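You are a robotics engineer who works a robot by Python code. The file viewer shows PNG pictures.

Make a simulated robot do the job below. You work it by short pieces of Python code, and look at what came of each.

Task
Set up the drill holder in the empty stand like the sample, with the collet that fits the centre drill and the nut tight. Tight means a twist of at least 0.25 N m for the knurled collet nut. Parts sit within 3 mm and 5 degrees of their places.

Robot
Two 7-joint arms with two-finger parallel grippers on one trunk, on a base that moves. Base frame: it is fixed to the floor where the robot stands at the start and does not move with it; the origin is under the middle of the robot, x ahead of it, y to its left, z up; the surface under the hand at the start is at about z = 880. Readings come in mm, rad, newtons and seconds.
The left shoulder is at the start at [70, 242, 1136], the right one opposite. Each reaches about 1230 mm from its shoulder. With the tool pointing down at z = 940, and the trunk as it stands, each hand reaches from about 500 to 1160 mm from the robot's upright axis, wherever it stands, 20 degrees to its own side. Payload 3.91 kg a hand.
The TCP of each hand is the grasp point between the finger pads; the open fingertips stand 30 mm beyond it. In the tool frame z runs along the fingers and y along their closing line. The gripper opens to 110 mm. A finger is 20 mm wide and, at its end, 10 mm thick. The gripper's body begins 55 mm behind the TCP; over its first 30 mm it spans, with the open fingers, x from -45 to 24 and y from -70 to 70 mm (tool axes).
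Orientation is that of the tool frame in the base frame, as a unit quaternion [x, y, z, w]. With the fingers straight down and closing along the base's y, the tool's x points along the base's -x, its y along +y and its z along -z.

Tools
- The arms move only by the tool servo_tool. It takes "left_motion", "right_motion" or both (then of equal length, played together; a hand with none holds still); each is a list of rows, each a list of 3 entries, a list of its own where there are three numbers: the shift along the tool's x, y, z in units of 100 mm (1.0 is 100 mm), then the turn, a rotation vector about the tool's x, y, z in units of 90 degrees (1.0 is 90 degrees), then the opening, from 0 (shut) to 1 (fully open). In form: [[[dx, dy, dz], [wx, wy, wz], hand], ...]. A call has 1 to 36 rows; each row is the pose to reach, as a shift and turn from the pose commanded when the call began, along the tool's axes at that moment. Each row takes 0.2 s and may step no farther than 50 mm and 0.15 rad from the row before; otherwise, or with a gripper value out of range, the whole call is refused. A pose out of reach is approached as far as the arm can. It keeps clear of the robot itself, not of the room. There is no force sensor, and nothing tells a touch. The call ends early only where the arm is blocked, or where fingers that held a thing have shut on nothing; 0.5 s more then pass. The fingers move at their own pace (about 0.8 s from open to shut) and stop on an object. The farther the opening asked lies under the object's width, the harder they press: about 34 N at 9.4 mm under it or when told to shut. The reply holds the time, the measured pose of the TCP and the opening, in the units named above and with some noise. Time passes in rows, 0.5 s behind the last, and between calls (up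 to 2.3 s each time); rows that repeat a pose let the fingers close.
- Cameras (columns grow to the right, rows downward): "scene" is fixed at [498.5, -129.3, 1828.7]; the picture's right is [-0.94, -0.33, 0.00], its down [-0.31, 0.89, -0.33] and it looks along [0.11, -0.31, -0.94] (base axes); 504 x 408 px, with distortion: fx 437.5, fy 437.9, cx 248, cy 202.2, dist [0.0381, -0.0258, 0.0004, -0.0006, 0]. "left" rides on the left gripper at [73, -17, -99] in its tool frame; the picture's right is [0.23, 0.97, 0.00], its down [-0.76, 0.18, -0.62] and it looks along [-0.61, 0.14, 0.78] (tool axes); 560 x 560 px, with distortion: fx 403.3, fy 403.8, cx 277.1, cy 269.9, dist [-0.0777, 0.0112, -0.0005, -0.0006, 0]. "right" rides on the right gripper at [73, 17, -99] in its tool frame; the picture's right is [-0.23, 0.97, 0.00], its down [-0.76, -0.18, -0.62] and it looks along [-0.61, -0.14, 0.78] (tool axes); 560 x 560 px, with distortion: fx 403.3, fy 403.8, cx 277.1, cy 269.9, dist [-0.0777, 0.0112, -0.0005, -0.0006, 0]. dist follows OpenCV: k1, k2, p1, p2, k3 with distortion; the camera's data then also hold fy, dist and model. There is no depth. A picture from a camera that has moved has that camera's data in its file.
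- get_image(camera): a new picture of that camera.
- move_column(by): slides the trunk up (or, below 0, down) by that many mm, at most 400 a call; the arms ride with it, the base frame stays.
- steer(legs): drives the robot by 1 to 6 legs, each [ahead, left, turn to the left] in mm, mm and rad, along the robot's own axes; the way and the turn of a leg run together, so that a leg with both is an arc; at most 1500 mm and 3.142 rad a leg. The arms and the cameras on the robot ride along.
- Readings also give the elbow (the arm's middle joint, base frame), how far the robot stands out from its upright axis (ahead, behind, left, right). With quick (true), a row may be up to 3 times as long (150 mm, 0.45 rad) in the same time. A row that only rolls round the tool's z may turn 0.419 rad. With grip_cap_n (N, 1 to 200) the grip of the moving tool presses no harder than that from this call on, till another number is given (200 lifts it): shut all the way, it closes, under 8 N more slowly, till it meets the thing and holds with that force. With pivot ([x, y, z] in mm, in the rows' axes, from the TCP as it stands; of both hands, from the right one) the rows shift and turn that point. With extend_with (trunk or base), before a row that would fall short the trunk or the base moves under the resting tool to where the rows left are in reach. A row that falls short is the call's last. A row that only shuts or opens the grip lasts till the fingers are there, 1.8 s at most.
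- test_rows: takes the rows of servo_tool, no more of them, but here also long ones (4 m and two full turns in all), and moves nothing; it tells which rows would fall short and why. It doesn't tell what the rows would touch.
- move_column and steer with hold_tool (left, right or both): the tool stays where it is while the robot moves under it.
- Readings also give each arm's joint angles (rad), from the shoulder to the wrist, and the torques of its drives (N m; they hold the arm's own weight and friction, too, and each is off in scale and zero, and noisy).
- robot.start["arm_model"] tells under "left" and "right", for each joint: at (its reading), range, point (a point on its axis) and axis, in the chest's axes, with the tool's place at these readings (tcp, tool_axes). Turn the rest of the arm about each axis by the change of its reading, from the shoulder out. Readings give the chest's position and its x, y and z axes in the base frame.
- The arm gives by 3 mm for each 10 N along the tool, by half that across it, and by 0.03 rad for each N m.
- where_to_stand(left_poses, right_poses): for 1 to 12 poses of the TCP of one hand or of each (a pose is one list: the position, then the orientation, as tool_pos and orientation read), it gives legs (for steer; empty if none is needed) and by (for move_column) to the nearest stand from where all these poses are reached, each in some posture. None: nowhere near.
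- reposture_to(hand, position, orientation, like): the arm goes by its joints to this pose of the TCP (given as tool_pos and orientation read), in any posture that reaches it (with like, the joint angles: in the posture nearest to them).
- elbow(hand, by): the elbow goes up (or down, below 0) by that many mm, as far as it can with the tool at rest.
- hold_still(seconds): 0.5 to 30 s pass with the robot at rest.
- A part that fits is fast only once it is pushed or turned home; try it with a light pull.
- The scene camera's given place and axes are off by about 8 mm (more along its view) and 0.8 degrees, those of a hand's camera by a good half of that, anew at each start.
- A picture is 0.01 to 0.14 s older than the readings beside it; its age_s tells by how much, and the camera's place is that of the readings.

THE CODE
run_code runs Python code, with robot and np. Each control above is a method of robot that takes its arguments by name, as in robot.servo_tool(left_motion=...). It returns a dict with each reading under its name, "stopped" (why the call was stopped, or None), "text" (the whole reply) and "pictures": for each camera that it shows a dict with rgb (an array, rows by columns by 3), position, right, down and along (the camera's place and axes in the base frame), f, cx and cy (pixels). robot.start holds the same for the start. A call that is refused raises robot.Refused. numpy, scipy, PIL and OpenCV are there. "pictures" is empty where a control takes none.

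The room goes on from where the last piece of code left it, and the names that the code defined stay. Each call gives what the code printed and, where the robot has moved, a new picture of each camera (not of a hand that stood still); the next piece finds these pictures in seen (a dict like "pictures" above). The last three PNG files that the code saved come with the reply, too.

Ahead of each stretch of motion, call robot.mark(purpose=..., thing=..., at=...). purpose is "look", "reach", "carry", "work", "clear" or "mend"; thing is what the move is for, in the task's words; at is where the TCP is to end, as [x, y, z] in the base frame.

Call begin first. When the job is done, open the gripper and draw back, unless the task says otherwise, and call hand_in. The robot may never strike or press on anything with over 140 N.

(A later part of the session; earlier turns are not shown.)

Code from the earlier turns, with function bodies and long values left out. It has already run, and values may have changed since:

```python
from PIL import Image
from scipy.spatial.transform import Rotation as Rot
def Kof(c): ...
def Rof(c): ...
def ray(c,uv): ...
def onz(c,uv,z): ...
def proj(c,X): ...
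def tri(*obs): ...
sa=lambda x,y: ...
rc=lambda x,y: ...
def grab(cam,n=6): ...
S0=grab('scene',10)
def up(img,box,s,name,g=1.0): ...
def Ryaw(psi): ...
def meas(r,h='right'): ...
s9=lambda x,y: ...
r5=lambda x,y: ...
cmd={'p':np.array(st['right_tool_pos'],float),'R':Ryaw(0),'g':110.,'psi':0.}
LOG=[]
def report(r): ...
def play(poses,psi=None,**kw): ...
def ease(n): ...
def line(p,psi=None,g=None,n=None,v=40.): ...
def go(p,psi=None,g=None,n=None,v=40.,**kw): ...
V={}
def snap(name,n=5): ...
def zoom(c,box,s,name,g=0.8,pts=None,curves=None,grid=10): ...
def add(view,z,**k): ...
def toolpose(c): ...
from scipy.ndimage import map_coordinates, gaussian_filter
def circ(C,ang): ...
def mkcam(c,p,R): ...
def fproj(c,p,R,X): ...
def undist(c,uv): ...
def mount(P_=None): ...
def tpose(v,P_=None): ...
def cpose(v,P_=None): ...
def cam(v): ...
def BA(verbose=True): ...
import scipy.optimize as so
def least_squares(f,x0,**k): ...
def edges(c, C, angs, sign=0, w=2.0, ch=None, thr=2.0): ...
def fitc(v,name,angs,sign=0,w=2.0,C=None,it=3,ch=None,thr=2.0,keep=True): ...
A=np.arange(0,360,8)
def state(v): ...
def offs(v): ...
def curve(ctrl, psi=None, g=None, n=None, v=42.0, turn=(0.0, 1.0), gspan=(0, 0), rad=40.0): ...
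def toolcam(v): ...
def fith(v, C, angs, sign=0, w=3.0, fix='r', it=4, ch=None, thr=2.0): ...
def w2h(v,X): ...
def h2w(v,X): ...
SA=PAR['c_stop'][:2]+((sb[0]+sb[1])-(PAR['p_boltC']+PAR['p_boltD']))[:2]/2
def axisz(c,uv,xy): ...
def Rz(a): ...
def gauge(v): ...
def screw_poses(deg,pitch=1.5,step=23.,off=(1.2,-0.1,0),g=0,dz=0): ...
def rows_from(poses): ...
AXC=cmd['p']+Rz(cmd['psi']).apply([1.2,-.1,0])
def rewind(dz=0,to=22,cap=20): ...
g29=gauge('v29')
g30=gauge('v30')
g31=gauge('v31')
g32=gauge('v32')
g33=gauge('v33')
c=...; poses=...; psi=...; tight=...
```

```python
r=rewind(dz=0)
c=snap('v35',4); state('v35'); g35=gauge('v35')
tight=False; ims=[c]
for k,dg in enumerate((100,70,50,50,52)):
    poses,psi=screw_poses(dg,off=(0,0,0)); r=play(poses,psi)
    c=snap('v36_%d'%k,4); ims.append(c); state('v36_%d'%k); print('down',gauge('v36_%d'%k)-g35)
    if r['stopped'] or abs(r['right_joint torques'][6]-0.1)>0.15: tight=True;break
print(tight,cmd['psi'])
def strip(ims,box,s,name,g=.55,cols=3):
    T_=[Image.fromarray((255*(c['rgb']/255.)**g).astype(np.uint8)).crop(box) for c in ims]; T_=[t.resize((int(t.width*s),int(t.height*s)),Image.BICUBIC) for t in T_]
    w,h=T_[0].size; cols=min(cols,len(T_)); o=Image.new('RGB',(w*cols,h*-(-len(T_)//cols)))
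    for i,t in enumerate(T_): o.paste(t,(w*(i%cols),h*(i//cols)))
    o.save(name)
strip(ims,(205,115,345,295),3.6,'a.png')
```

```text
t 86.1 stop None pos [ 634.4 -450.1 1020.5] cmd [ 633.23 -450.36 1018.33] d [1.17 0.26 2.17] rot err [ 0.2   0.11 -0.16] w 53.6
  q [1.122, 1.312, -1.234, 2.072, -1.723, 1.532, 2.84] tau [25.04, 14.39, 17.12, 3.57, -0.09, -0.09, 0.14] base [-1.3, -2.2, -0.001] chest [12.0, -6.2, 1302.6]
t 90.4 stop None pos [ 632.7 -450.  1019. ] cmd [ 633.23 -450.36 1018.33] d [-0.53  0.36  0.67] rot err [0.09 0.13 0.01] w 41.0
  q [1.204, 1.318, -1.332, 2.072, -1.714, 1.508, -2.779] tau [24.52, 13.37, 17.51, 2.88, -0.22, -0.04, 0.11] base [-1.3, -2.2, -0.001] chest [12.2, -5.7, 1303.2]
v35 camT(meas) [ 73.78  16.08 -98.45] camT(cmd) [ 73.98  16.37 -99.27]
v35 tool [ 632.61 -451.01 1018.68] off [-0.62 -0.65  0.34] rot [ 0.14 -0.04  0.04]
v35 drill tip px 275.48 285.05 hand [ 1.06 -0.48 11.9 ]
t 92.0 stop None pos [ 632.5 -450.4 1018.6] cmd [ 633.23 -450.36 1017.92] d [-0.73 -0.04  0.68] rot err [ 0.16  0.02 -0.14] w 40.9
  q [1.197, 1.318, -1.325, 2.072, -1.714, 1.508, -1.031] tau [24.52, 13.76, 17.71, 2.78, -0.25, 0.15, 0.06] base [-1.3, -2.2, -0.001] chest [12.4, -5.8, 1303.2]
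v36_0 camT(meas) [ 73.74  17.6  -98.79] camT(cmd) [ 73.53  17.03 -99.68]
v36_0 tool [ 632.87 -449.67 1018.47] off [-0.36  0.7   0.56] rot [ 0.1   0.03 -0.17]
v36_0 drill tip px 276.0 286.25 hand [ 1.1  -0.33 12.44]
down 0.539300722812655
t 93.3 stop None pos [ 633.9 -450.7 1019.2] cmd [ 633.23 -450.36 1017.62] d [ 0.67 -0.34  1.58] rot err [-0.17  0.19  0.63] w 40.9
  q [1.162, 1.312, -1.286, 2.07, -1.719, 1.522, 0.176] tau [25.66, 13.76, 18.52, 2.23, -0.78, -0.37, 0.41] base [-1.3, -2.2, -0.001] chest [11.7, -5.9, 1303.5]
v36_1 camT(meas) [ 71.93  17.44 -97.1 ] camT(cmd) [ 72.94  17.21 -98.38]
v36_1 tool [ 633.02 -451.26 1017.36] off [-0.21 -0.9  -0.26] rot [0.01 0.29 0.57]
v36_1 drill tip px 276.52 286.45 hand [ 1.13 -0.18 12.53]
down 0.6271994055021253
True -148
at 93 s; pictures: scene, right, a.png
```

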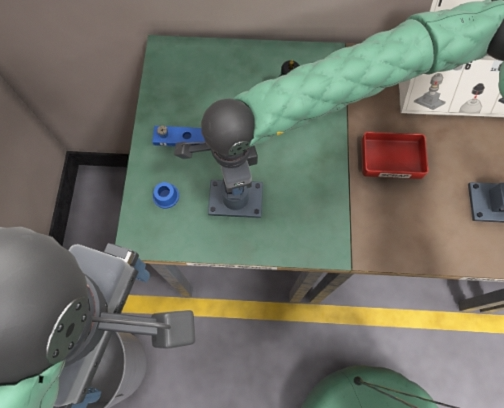

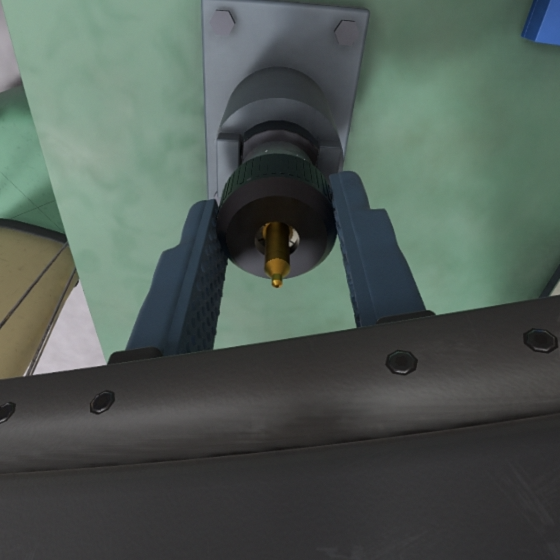

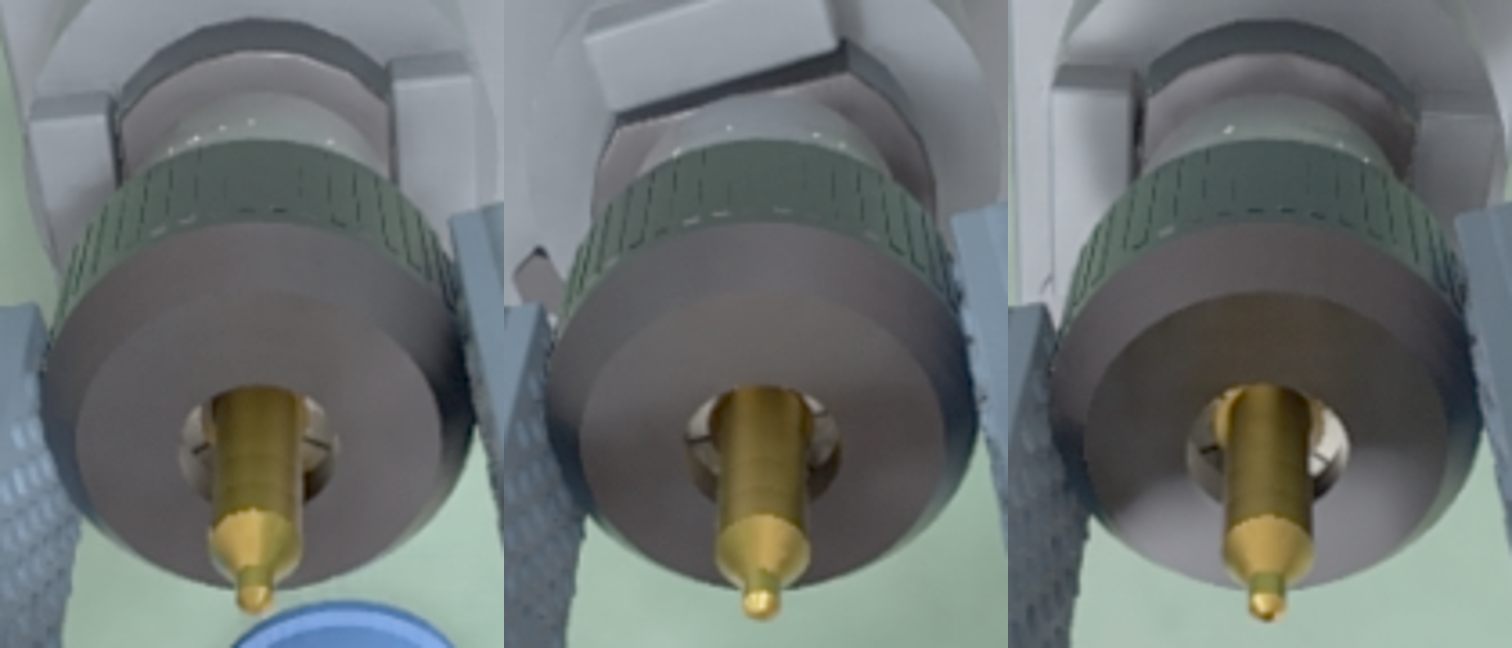

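```python
robot.mark(purpose='work',thing='knurled collet nut',at=[633.4,-450.8,1018.5])
p0=cmd['p'].copy(); a0=cmd['psi']
r=play([(p0,Ryaw(a0-d),0) for d in (4,9,12)],a0-12,grip_cap_n=26)
c=snap('v37',5); state('v37'); gauge('v37')
strip([V['v36_1'],c],(205,115,345,295),5,'a.png')
print('idle J7',np.mean([x[1]['right_joint torques'][6] for x in LOG[:25]]),np.std([x[1]['right_joint torques'][6] for x in LOG[:25]]))
```

```text
t 94.2 stop None pos [ 633.7 -450.7 1019.2] cmd [ 633.23 -450.36 1017.62] d [ 0.47 -0.34  1.58] rot err [0.23 0.04 0.51] w 41.7
  q [1.152, 1.314, -1.274, 2.072, -1.721, 1.52, 0.384] tau [24.59, 15.12, 17.77, 2.4, -0.34, -0.13, 0.46] base [-1.3, -2.2, -0.001] chest [12.0, -5.8, 1303.5]
v37 camT(meas) [ 71.48  16.5  -97.31] camT(cmd) [ 71.89  16.73 -98.88]
v37 tool [ 631.97 -450.94 1017.63] off [-1.26 -0.58  0.01] rot [0.15 0.12 0.54]
v37 drill tip px 276.62 286.1 hand [ 1.14 -0.15 12.37]
idle J7 0.1036 0.02414622123645851
at 94 s; pictures: scene, right, a.png
```

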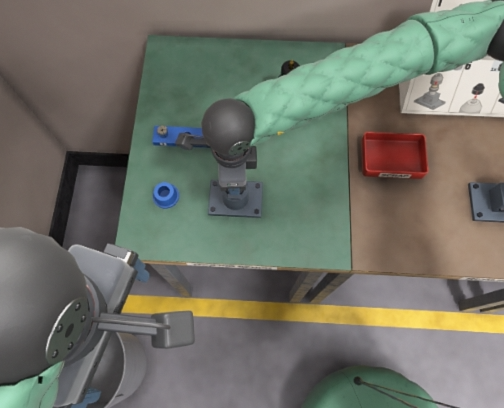

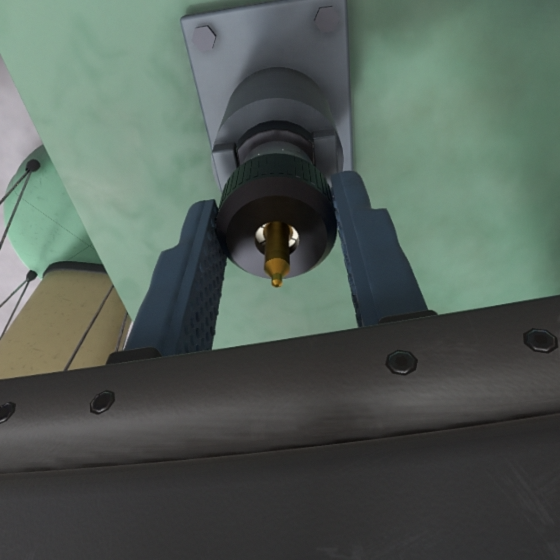

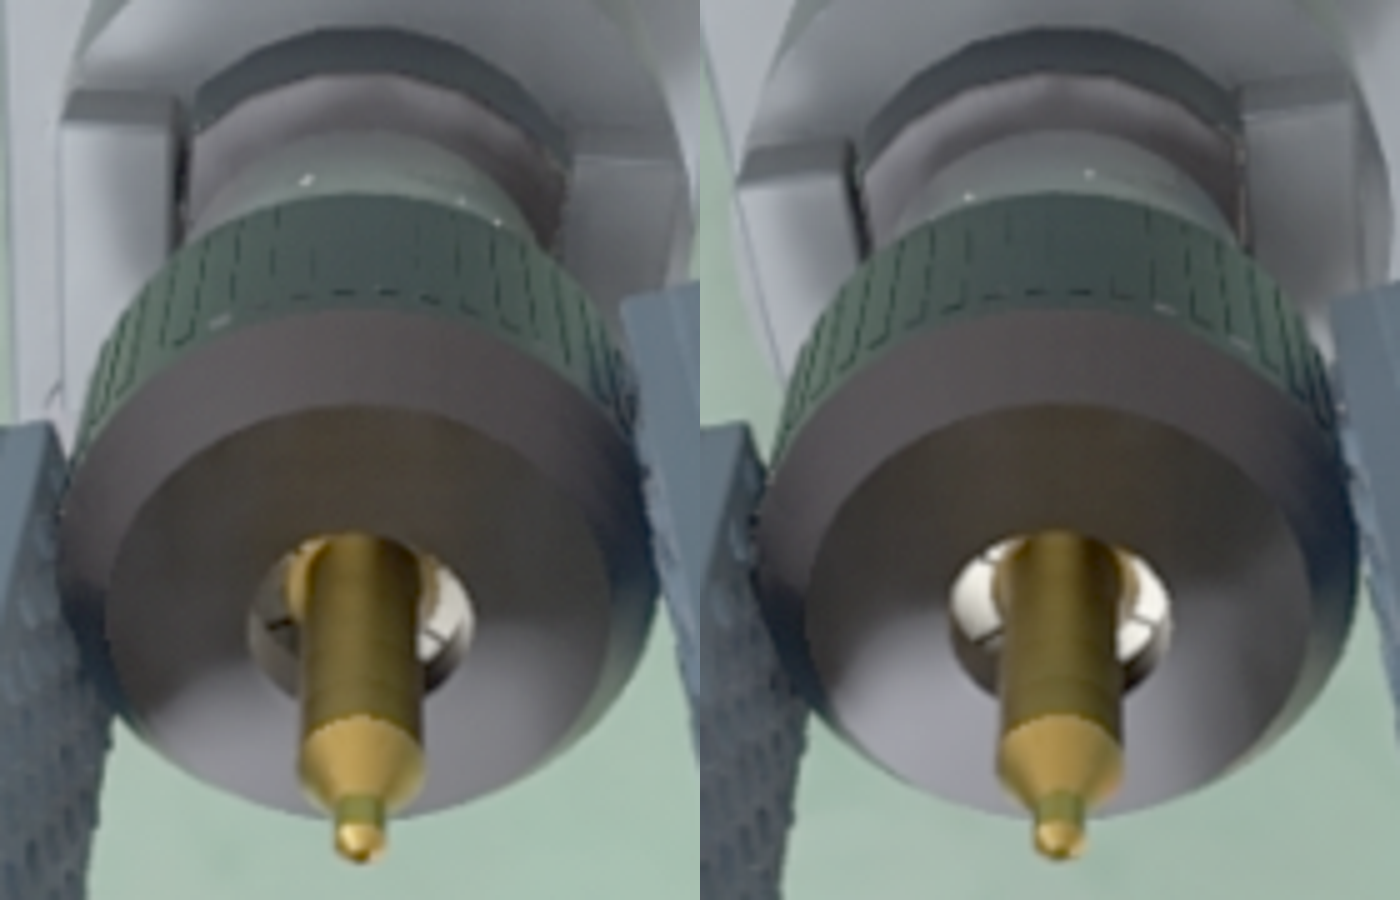

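```python
p0=cmd['p'].copy(); a0=cmd['psi']
r=play([(p0,Ryaw(a0-d),0) for d in (2,7,12,15)],a0-15,grip_cap_n=200)
c=snap('v38',5); state('v38'); gauge('v38')
strip([V['v37'],c],(205,115,345,295),5,'a.png')
```

```text
t 95.2 stop None pos [ 633.9 -450.6 1019.4] cmd [ 633.23 -450.36 1017.62] d [ 0.67 -0.24  1.77] rot err [0.11 0.12 0.5 ] w 40.5
  q [1.141, 1.312, -1.26, 2.07, -1.721, 1.525, 0.649] tau [25.01, 15.93, 18.07, 2.49, -0.36, -0.06, 0.13] base [-1.3, -2.2, -0.001] chest [12.0, -5.8, 1303.5]
v38 camT(meas) [ 73.38  18.33 -97.58] camT(cmd) [ 74.37  18.19 -99.17]
v38 tool [ 634.16 -451.98 1018.14] off [ 0.94 -1.62  0.52] rot [0.07 0.25 0.52]
v38 drill tip px 276.7 286.5 hand [ 1.14 -0.13 12.55]
at 95 s; pictures: scene, right, a.png
```

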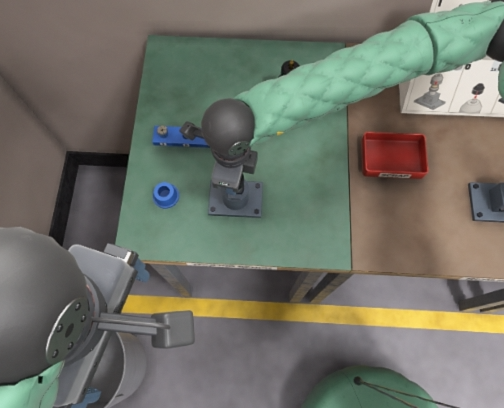

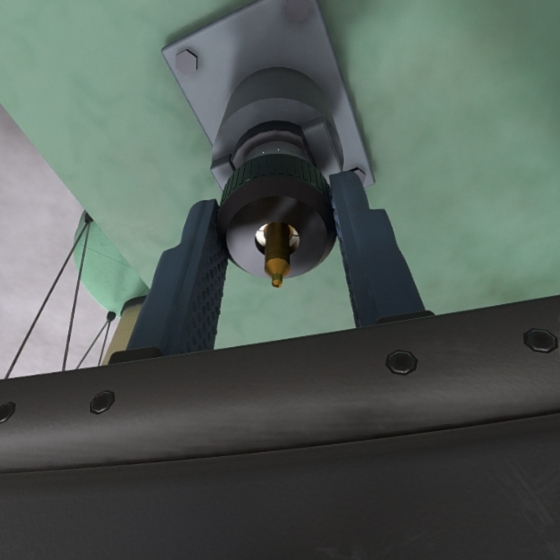

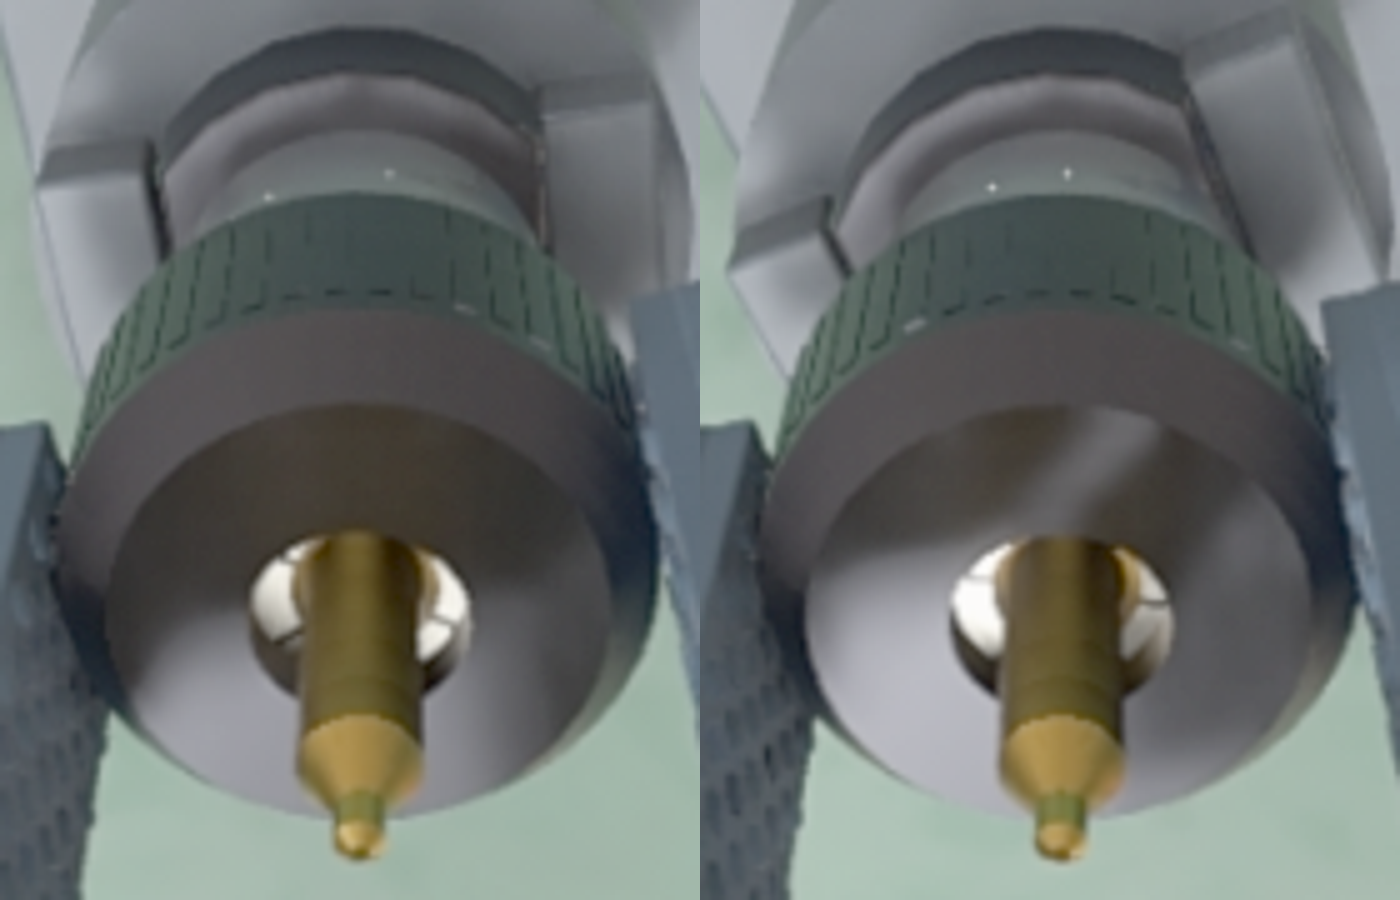

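```python
for i in range(2):
    r=robot.hold_still(seconds=0.5); LOG.append((dict(cmd),r)); report(r)
c=snap('v39',6); state('v39')
def knurl(v,C=None):
    tc=toolcam(v); m=fith(v,[0.3,-.2,-10.6,7.4],list(range(70,140,6))+list(range(246,310,6)),0,fix='z',thr=1)
    an=np.arange(135,251,.25); im=V[v]['rgb'].astype(float).mean(2); pr=0
    for z in np.arange(-31,-20,.5):
        uv=proj(tc,circ([m[0],m[1],z,20.9],an)); pr=pr+map_coordinates(im,[uv[:,1],uv[:,0]],order=1)
    pr=pr/gaussian_filter(pr,30)-1; w=np.hanning(len(pr))**.3
    best=max(range(24,60),key=lambda n:abs((pr*w*np.exp(1j*np.radians(an)*n)).sum()))
    ph=np.degrees(np.angle((-pr*w*np.exp(1j*np.radians(an)*36)).sum()))/36
    print('   ',v,'psi',V[v]['cmd']['psi'],'ribs',best,'phase in hand',round(ph%10,2),'in world',round((ph+V[v]['cmd']['psi'])%10,2))
for v in ['v26','v27','v28','v29','v30','v31','v32','v33','v34_0','v34_1','v34_2','v35','v36_0','v36_1','v37','v38','v39']: knurl(v)
```

```text
t 95.7 stop None pos [ 633.9 -450.6 1019.4] cmd [ 633.23 -450.36 1017.62] d [ 0.67 -0.24  1.77] rot err [0.11 0.12 0.5 ] w 40.0
  q [1.141, 1.312, -1.26, 2.07, -1.721, 1.525, 0.649] tau [24.98, 15.94, 17.6, 2.98, -0.47, 0.05, 0.17] base [-1.3, -2.2, -0.001] chest [12.1, -5.7, 1303.5]
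t 96.2 stop None pos [ 633.9 -450.7 1019.4] cmd [ 633.23 -450.36 1017.62] d [ 0.67 -0.34  1.77] rot err [0.22 0.24 0.5 ] w 40.0
  q [1.141, 1.312, -1.26, 2.07, -1.721, 1.525, 0.649] tau [24.89, 15.97, 17.39, 2.97, -0.44, 0.06, 0.24] base [-1.3, -2.2, -0.001] chest [12.1, -5.7, 1303.5]
v39 camT(meas) [ 73.19  18.13 -97.76] camT(cmd) [ 74.36  18.29 -99.17]
v39 tool [ 634.16 -452.01 1018.15] off [ 0.94 -1.64  0.53] rot [0.1  0.26 0.5 ]
v26 hand circle [  1.07  -0.1  -10.6    7.42] n 23 / 23 rms 0.023
    v26 psi 22 ribs 44 phase in hand 1.03 in world 3.03
v27 hand circle [  1.06  -0.09 -10.6    7.46] n 22 / 23 rms 0.037
    v27 psi -139 ribs 44 phase in hand 0.99 in world 1.99
v28 hand circle [  1.15  -0.09 -10.6    7.4 ] n 23 / 23 rms 0.035
    v28 psi -300 ribs 44 phase in hand 1.12 in world 1.12
v29 hand circle [  0.33  -0.24 -10.6    7.44] n 23 / 23 rms 0.045
    v29 psi 22 ribs 44 phase in hand 2.11 in world 4.11
v30 hand circle [  0.18  -0.24 -10.6    7.41] n 20 / 23 rms 0.044
    v30 psi -300 ribs 44 phase in hand 1.58 in world 1.58
v31 hand circle [  0.33  -0.21 -10.6    7.45] n 23 / 23 rms 0.041
    v31 psi 22 ribs 44 phase in hand 1.92 in world 3.92
v32 hand circle [ -0.    -0.32 -10.6    7.35] n 16 / 23 rms 0.119
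    v32 psi -300 ribs 45 phase in hand 9.79 in world 9.79
v33 hand circle [  0.05  -0.3  -10.6    7.37] n 15 / 23 rms 0.113
    v33 psi 22 ribs 45 phase in hand 8.59 in world 0.59
v34_0 hand circle [  0.69  -0.38 -10.6    7.19] n 16 / 23 rms 0.109
    v34_0 psi -103 ribs 43 phase in hand 2.5 in world 9.5
v34_1 hand circle [  0.29  -0.16 -10.6    7.43] n 22 / 23 rms 0.071
    v34_1 psi -203 ribs 44 phase in hand 3.67 in world 0.67
v34_2 hand circle [  0.49  -0.34 -10.6    7.25] n 18 / 23 rms 0.128
    v34_2 psi -300 ribs 45 phase in hand 2.47 in world 2.47
v35 hand circle [  0.58  -0.44 -10.6    7.28] n 16 / 23 rms 0.08
    v35 psi 22 ribs 44 phase in hand 2.65 in world 4.65
v36_0 hand circle [  1.27  -0.13 -10.6    7.21] n 16 / 23 rms 0.098
    v36_0 psi -78 ribs 42 phase in hand 7.67 in world 9.67
v36_1 hand circle [  0.57  -0.15 -10.6    7.56] n 22 / 23 rms 0.065
    v36_1 psi -148 ribs 43 phase in hand 5.34 in world 7.34
v37 hand circle [  0.52  -0.14 -10.6    7.52] n 20 / 23 rms 0.048
    v37 psi -160 ribs 43 phase in hand 7.36 in world 7.36
v38 hand circle [  0.66  -0.06 -10.6    7.49] n 19 / 23 rms 0.045
    v38 psi -175 ribs 43 phase in hand 7.99 in world 2.99
v39 hand circle [  0.59  -0.06 -10.6    7.49] n 19 / 23 rms 0.058
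    v39 psi -175 ribs 43 phase in hand 7.76 in world 2.76
at 96 s; pictures: scene
```

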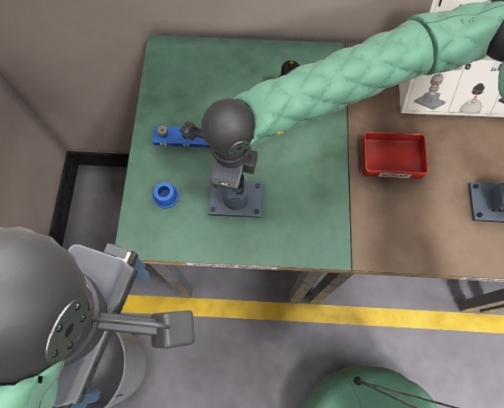

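```python
def knurl(v):
    tc=toolcam(v)
    e=edges(tc,[.6,-.15,-34.4,21],np.arange(140,248,3),0,3); X=np.array([onz(tc,u,-34.4) for u in e])
    s=so.least_squares(lambda x:np.hypot(X[:,0]-x[0],X[:,1]-x[1])-21,[.5,0],loss='soft_l1',f_scale=.05); m=s.x
    an=np.arange(135,251,.25); im=V[v]['rgb'].astype(float).mean(2); rows=[]
    for z in np.arange(-34,-15,.25):
        uv=proj(tc,circ([m[0],m[1],z,20.8],an)); rows.append(map_coordinates(im,[uv[:,1],uv[:,0]],order=3))
    rows=np.array(rows); pr=rows[10:56].mean(0)
    pr=pr/gaussian_filter(pr,30)-1; out=[]
    for sl in (an<193,an>193,an>0):
        out.append(np.degrees(np.angle((-pr*np.exp(1j*np.radians(an-193)*44))[sl].sum()))/44)
    P_=360/44
    print(v,'psi',V[v]['cmd']['psi'],'c',m,'hand',np.array(out)%P_,'world',(np.array(out)+V[v]['cmd']['psi'])%P_)
    return np.clip(rows/np.median(rows)*110,0,255)
U=[knurl(v) for v in ['v26','v28','v29','v30','v31','v32','v33','v34_0','v34_1','v34_2','v35','v36_0','v36_1','v37','v38','v39']]
im=Image.fromarray(np.vstack(U[-6:]).astype(np.uint8)); im.resize((im.width*3,im.height*2),Image.BICUBIC).save('a.png')
```

```text
v26 psi 22 c [ 1.08 -0.15] hand [3.41 3.37 3.38] world [0.87 0.82 0.83]
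v28 psi -300 c [ 1.06 -0.24] hand [2.59 2.33 2.39] world [5.32 5.06 5.12]
v29 psi 22 c [ 0.09 -0.21] hand [2.95 3.28 3.23] world [0.41 0.74 0.68]
v30 psi -300 c [ 0.1  -0.27] hand [2.59 2.76 2.73] world [5.32 5.49 5.45]
v31 psi 22 c [ 0.15 -0.08] hand [3.67 4.43 4.29] world [1.13 1.89 1.74]
v32 psi -300 c [ 0.08 -0.32] hand [2.92 3.05 3.03] world [5.65 5.78 5.75]
v33 psi 22 c [ 0.3  -0.08] hand [3.97 4.81 4.67] world [1.42 2.27 2.13]
v34_0 psi -103 c [ 0.2  -0.24] hand [4.03 4.31 4.25] world [7.39 7.68 7.62]
v34_1 psi -203 c [ 0.21 -0.18] hand [4.77 5.21 5.11] world [6.31 6.75 6.65]
v34_2 psi -300 c [ 0.36 -0.28] hand [5.22 5.25 5.24] world [7.95 7.98 7.97]
v35 psi 22 c [ 0.34 -0.17] hand [5.4  6.27 6.1 ] world [2.86 3.72 3.55]
v36_0 psi -78 c [ 0.32 -0.29] hand [5.03 5.47 5.39] world [0.67 1.11 1.03]
v36_1 psi -148 c [ 0.31 -0.34] hand [5.11 5.26 5.23] world [4.38 4.53 4.5 ]
v37 psi -160 c [ 0.26 -0.33] hand [6.42 6.46 6.45] world [1.88 1.92 1.91]
v38 psi -175 c [ 0.39 -0.31] hand [6.2  6.42 6.38] world [3.02 3.24 3.19]
v39 psi -175 c [ 0.34 -0.3 ] hand [6.56 6.49 6.5 ] world [3.38 3.3  3.32]
at 96 s; pictures: a.png
```

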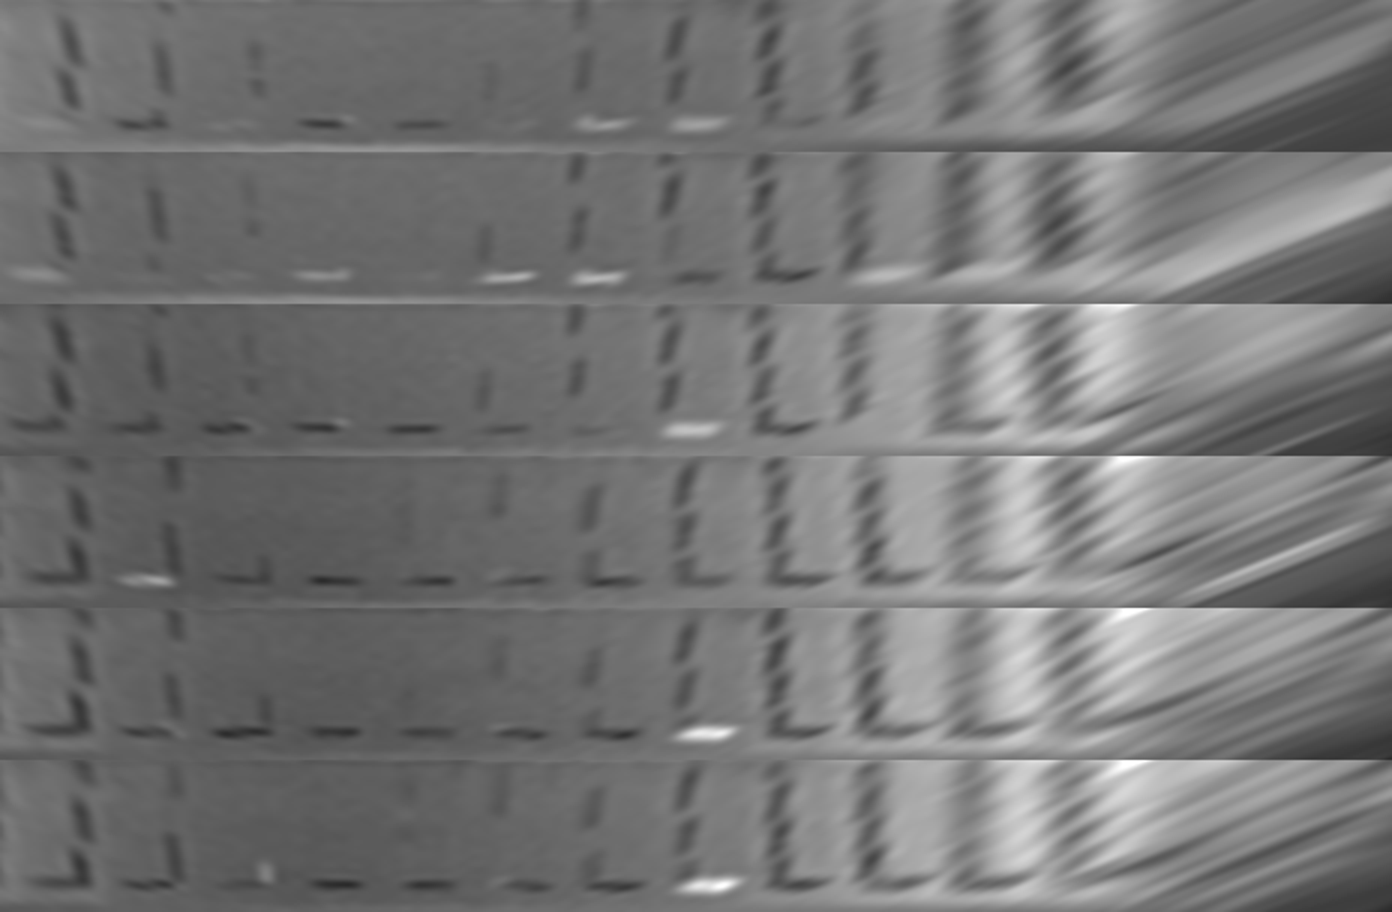

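```python
def knurl(v):
    tc=toolcam(v)
    e=edges(tc,[.6,-.15,-34.4,21],np.arange(115,220,3),0,3); X=np.array([onz(tc,u,-34.4) for u in e])
    s=so.least_squares(lambda x:np.hypot(X[:,0]-x[0],X[:,1]-x[1])-21,[.5,0],loss='soft_l1',f_scale=.05); m=s.x
    an=np.arange(112,222,.25); im=V[v]['rgb'].astype(float).mean(2); rows=[]
    for z in np.arange(-34,-15,.25):
        uv=proj(tc,circ([m[0],m[1],z,20.8],an)); rows.append(map_coordinates(im,[uv[:,1],uv[:,0]],order=3))
    rows=np.array(rows); pr=rows[10:56].mean(0); pr=pr/gaussian_filter(pr,30)-1
    zs=[(-pr*np.exp(1j*np.radians(an-167)*48))[sl].sum() for sl in (an<167,an>167)]
    ph=np.degrees(np.angle(zs))/48; yaw=V[v]['cmd']['psi']+(Rot.from_matrix(toolpose(V[v])[1])*V[v]['cmd']['R'].inv()).as_rotvec(degrees=True)[2]
    print(v,'yaw',round(yaw,2),'hand',ph%7.5,'world',(ph+yaw)%7.5)
    return np.clip(rows/np.median(rows)*110,0,255)
p0=cmd['p'].copy(); a0=cmd['psi']
r=play([(p0,Ryaw(a0-d),0) for d in (4,11,16,19)],a0-19)
c=snap('v40',6); state('v40'); gauge('v40')
U=[knurl(v) for v in ['v30','v31','v32','v33','v34_2','v35','v36_0','v36_1','v37','v38','v39','v40']]
im=Image.fromarray(np.vstack(U[-6:]).astype(np.uint8)); im.resize((im.width*3,im.height*2),Image.BICUBIC).save('b.png')
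strip([V['v39'],c],(205,115,345,295),5,'a.png')
```

```text
t 97.3 stop None pos [ 634.  -450.7 1019.4] cmd [ 633.23 -450.36 1017.62] d [ 0.77 -0.34  1.77] rot err [ 0.21 -0.14  1.26] w 41.6
  q [1.14, 1.314, -1.262, 2.072, -1.724, 1.518, 0.967] tau [24.76, 16.33, 17.73, 2.17, -0.41, 0.05, 0.41] base [-1.3, -2.2, -0.001] chest [12.5, -5.1, 1305.2]
v40 camT(meas) [ 72.78  17.   -97.76] camT(cmd) [ 73.83  15.95 -99.58]
v40 tool [ 633.49 -450.57 1018.39] off [ 0.26 -0.21  0.76] rot [0.27 0.03 1.27]
v40 drill tip px 276.79 287.75 hand [ 1.15 -0.1  13.11]
v30 yaw -299.95 hand [0.76 0.44] world [0.81 0.49]
v31 yaw 22.25 hand [1.11 1.04] world [0.85 0.78]
v32 yaw -300.04 hand [1.16 0.92] world [1.12 0.88]
v33 yaw 21.93 hand [1.78 1.54] world [1.22 0.97]
v34_2 yaw -300.16 hand [2.95 2.32] world [2.79 2.16]
v35 yaw 22.04 hand [3.14 3.08] world [2.69 2.62]
v36_0 yaw -78.17 hand [3.25 3.09] world [0.08 7.42]
v36_1 yaw -147.43 hand [2.66 2.48] world [5.23 5.05]
v37 yaw -159.46 hand [3.69 3.24] world [1.73 1.28]
v38 yaw -174.48 hand [4.32 3.64] world [2.34 1.66]
v39 yaw -174.5 hand [4.54 3.87] world [2.54 1.87]
v40 yaw -192.73 hand [0.29 0.01] world [2.57 2.28]
at 97 s; pictures: scene, right, b.png, a.png
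```

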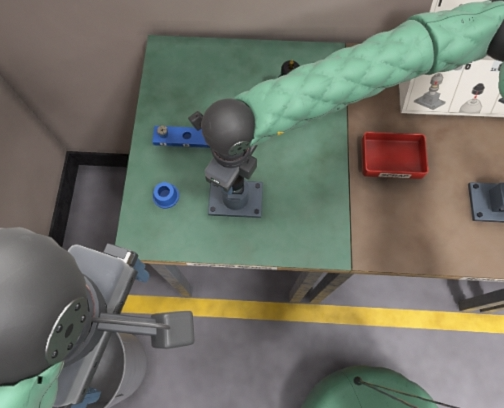

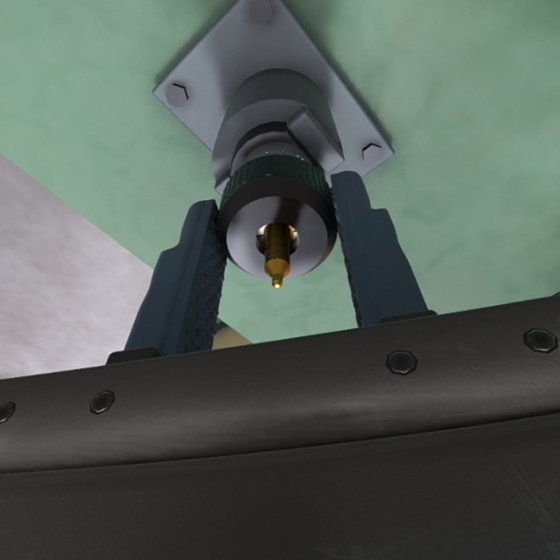

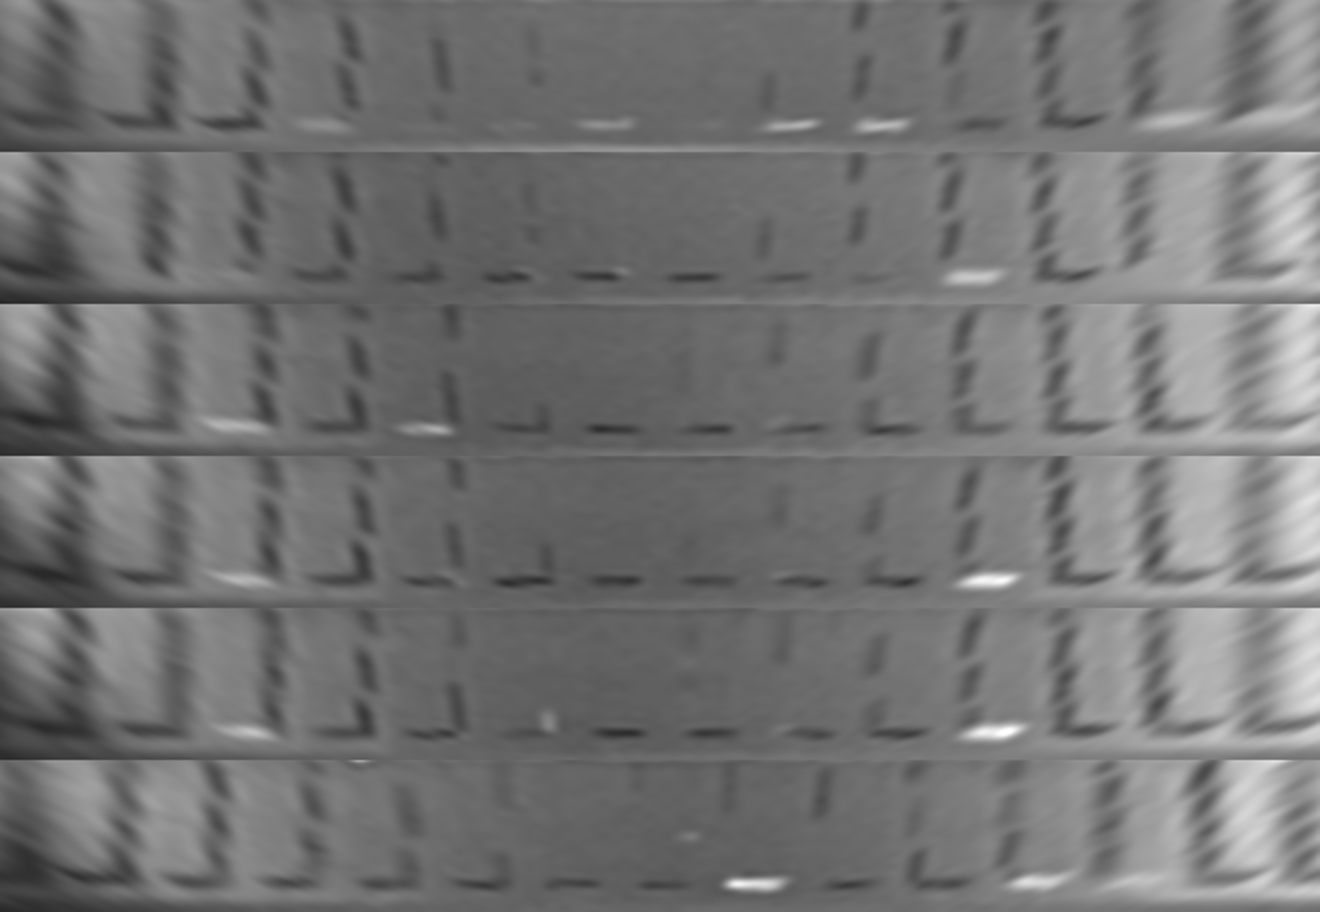

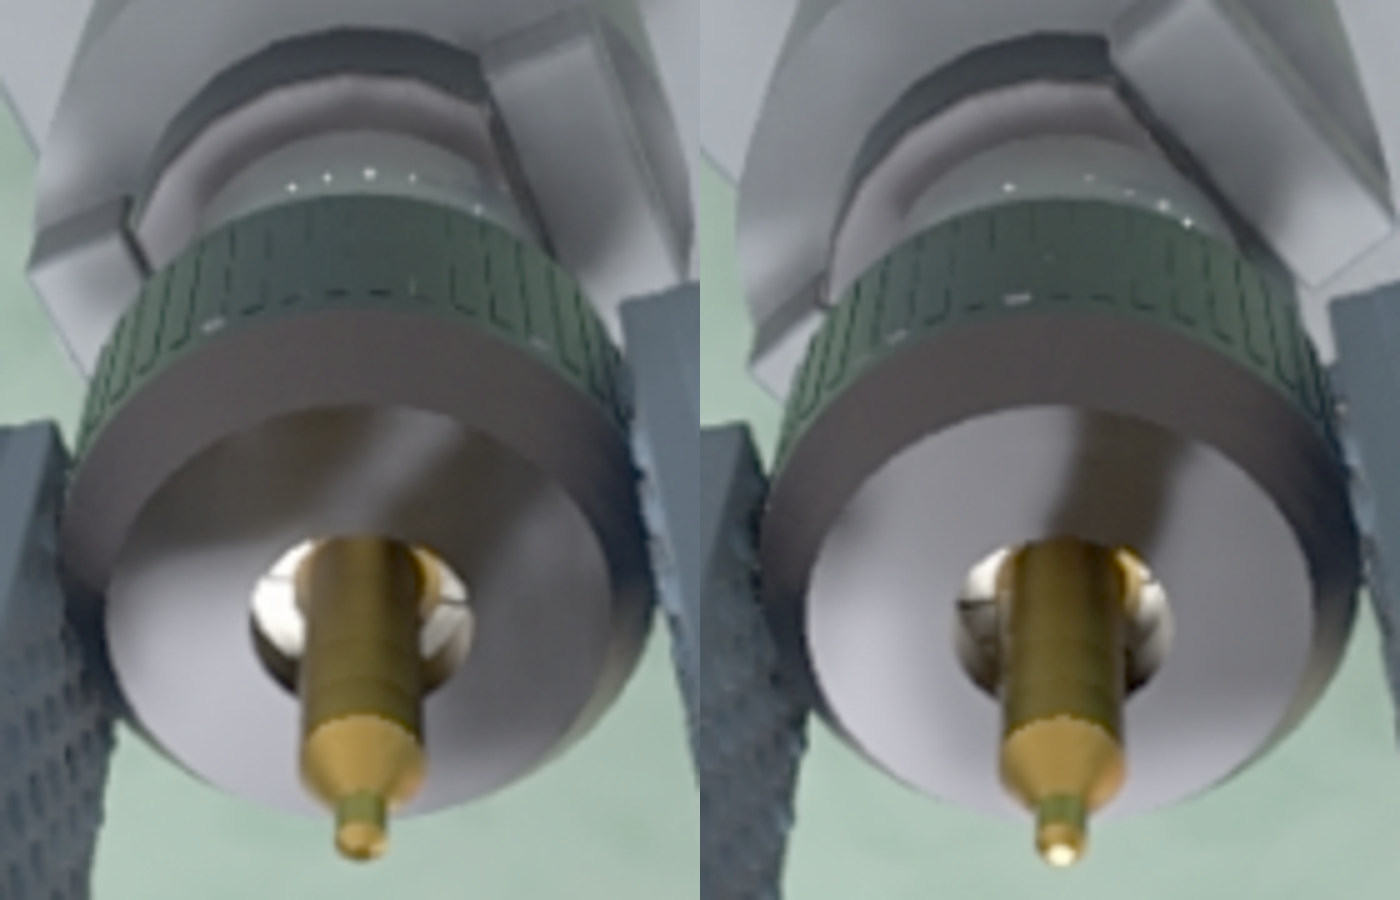

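```python
t,M=mount(); Pf=np.array([700,-597,1170.]); psif=-174
Rm_=Ryaw(psif).as_matrix(); cc=mkcam(V['v40'],Pf+Rm_@t,Rm_@M)
print(proj(cc,[[633.4,-450.7,1031],[633.4,-450.7,948],[*SA,1031],[*SA,948]]))
robot.mark(purpose='clear',thing='drill holder',at=Pf.tolist())
r=play([(cmd['p'],cmd['R'],60)])
assert r['right_gripper_width']>52
poses,psi=curve([[*cmd['p'][:2],1125],Pf],psi=psif,g=60,turn=(0.3,1),rad=45,v=40)
tr=robot.test_rows(right_motion=rows_from(poses)); print(tr['text']); assert 'every row' in tr['text']
r=play(poses,psi)
c=snap('v41',8); state('v41'); V['s41']=grab('scene',8)
up(c['rgb'],(0,100,560,340),2.6,'a.png',0.7)
```

```text
[[ 89.48 234.88]
 [123.7  182.96]
 [488.08 233.64]
 [450.3  181.87]]
t 98.0 stop None pos [ 633.6 -450.8 1019. ] cmd [ 633.23 -450.36 1017.62] d [ 0.37 -0.44  1.38] rot err [ 0.34 -0.04  0.11] w 59.7
  q [1.14, 1.314, -1.262, 2.072, -1.724, 1.52, 0.984] tau [24.47, 14.03, 17.31, 4.0, -0.13, -0.08, 0.14] base [-1.3, -2.2, -0.001] chest [12.3, -5.5, 1305.2]
every row is in reach
t 100.1 stop None pos [ 699.4 -595.9 1171.2] cmd [ 700. -597. 1170.] d [-0.6  1.1  1.2] rot err [-0.12  0.11 -0.04] w 59.7
  q [1.3, 1.337, -1.134, 1.784, -1.604, 1.749, 0.325] tau [26.75, 11.36, 18.2, 2.26, -0.15, -0.21, 0.14] base [-1.3, -2.2, -0.001] chest [11.7, -5.7, 1308.3]
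v41 camT(meas) [ 72.51  18.23 -98.42] camT(cmd) [ 72.22  16.94 -99.5 ]
v41 tool [ 698.89 -597.28 1170.72] off [-1.11 -0.28  0.72] rot [-0.14  0.19  0.01]
at 100 s; pictures: scene, right, a.png
```

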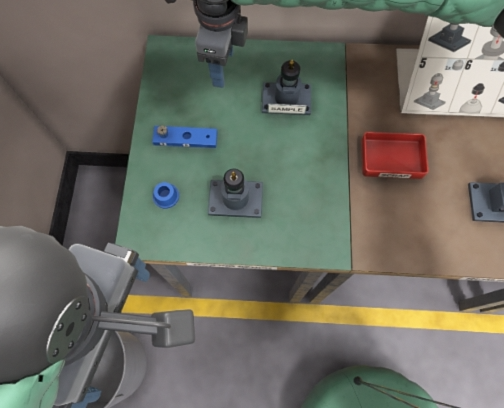

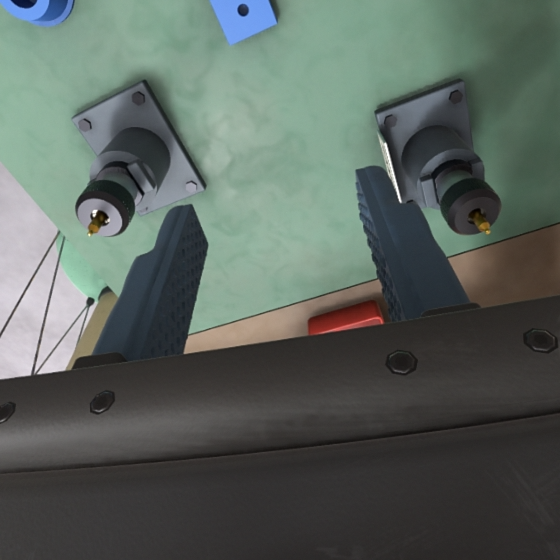

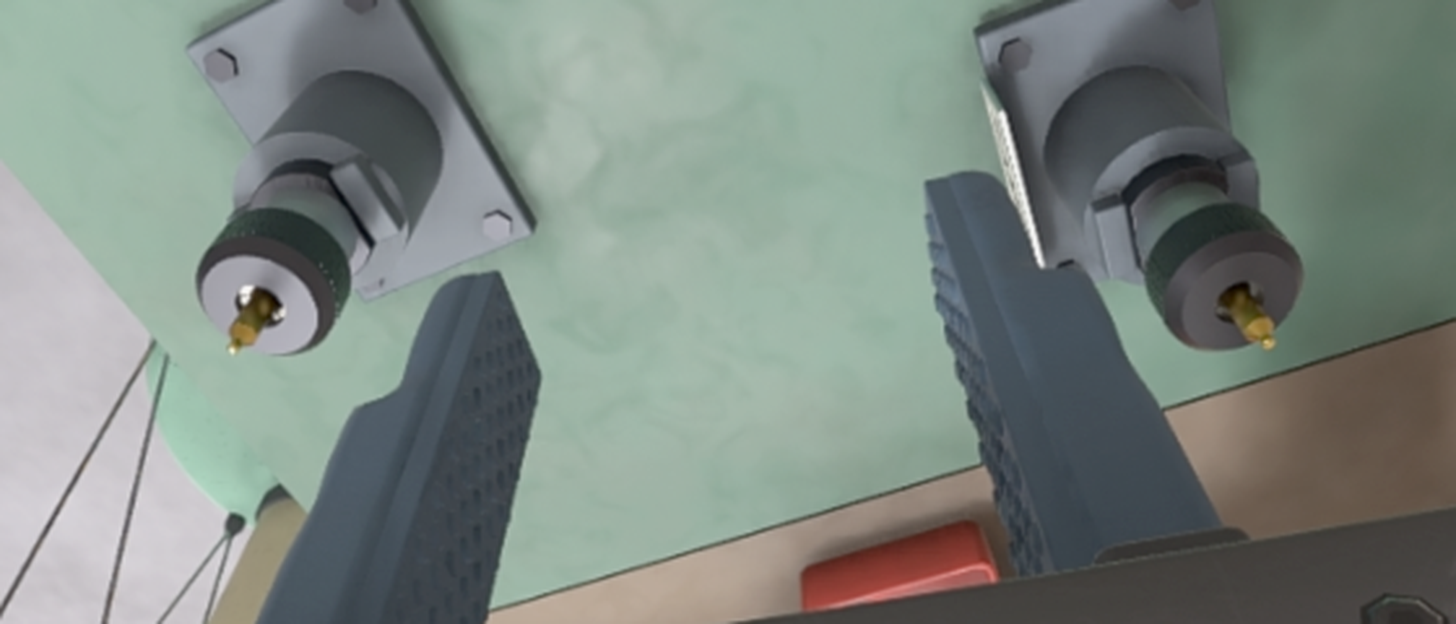

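```python
cf=cam('v41')
a1=fitc('v41','tmp',np.arange(-110,20,5),0,C=[633.4,-450.7,889.7,30],keep=False,w=2.5)
a2=fitc('v41','tmp',np.arange(-20,110,5),0,C=[*SA,889.7,30],keep=False,w=2.5)
L=[(1008.2,17),(1008.2,7.4),(984.6,21),(948.4,30),(960,21),(1030.7,.3)]
za=zoom(cf,(65,120,180,245),9,'a.png',g=.6,curves=[proj(cf,circ([*a1[:2],z,r_],np.arange(0,360,8))) for z,r_ in L])
zb=zoom(cf,(395,120,510,245),9,'b.png',g=.6,curves=[proj(cf,circ([*a2[:2],z,r_],np.arange(0,360,8))) for z,r_ in L])
strip([S0,V['s41']],(120,30,440,280),2.4,'c.png',g=.8)
```

```text
v41 tmp [ 632.02 -450.59  889.7    29.98] n 26 / 26 rms 0.085
v41 tmp [ 599.04 -741.04  889.7    30.05] n 26 / 26 rms 0.105
at 100 s; pictures: a.png, b.png, c.png
```

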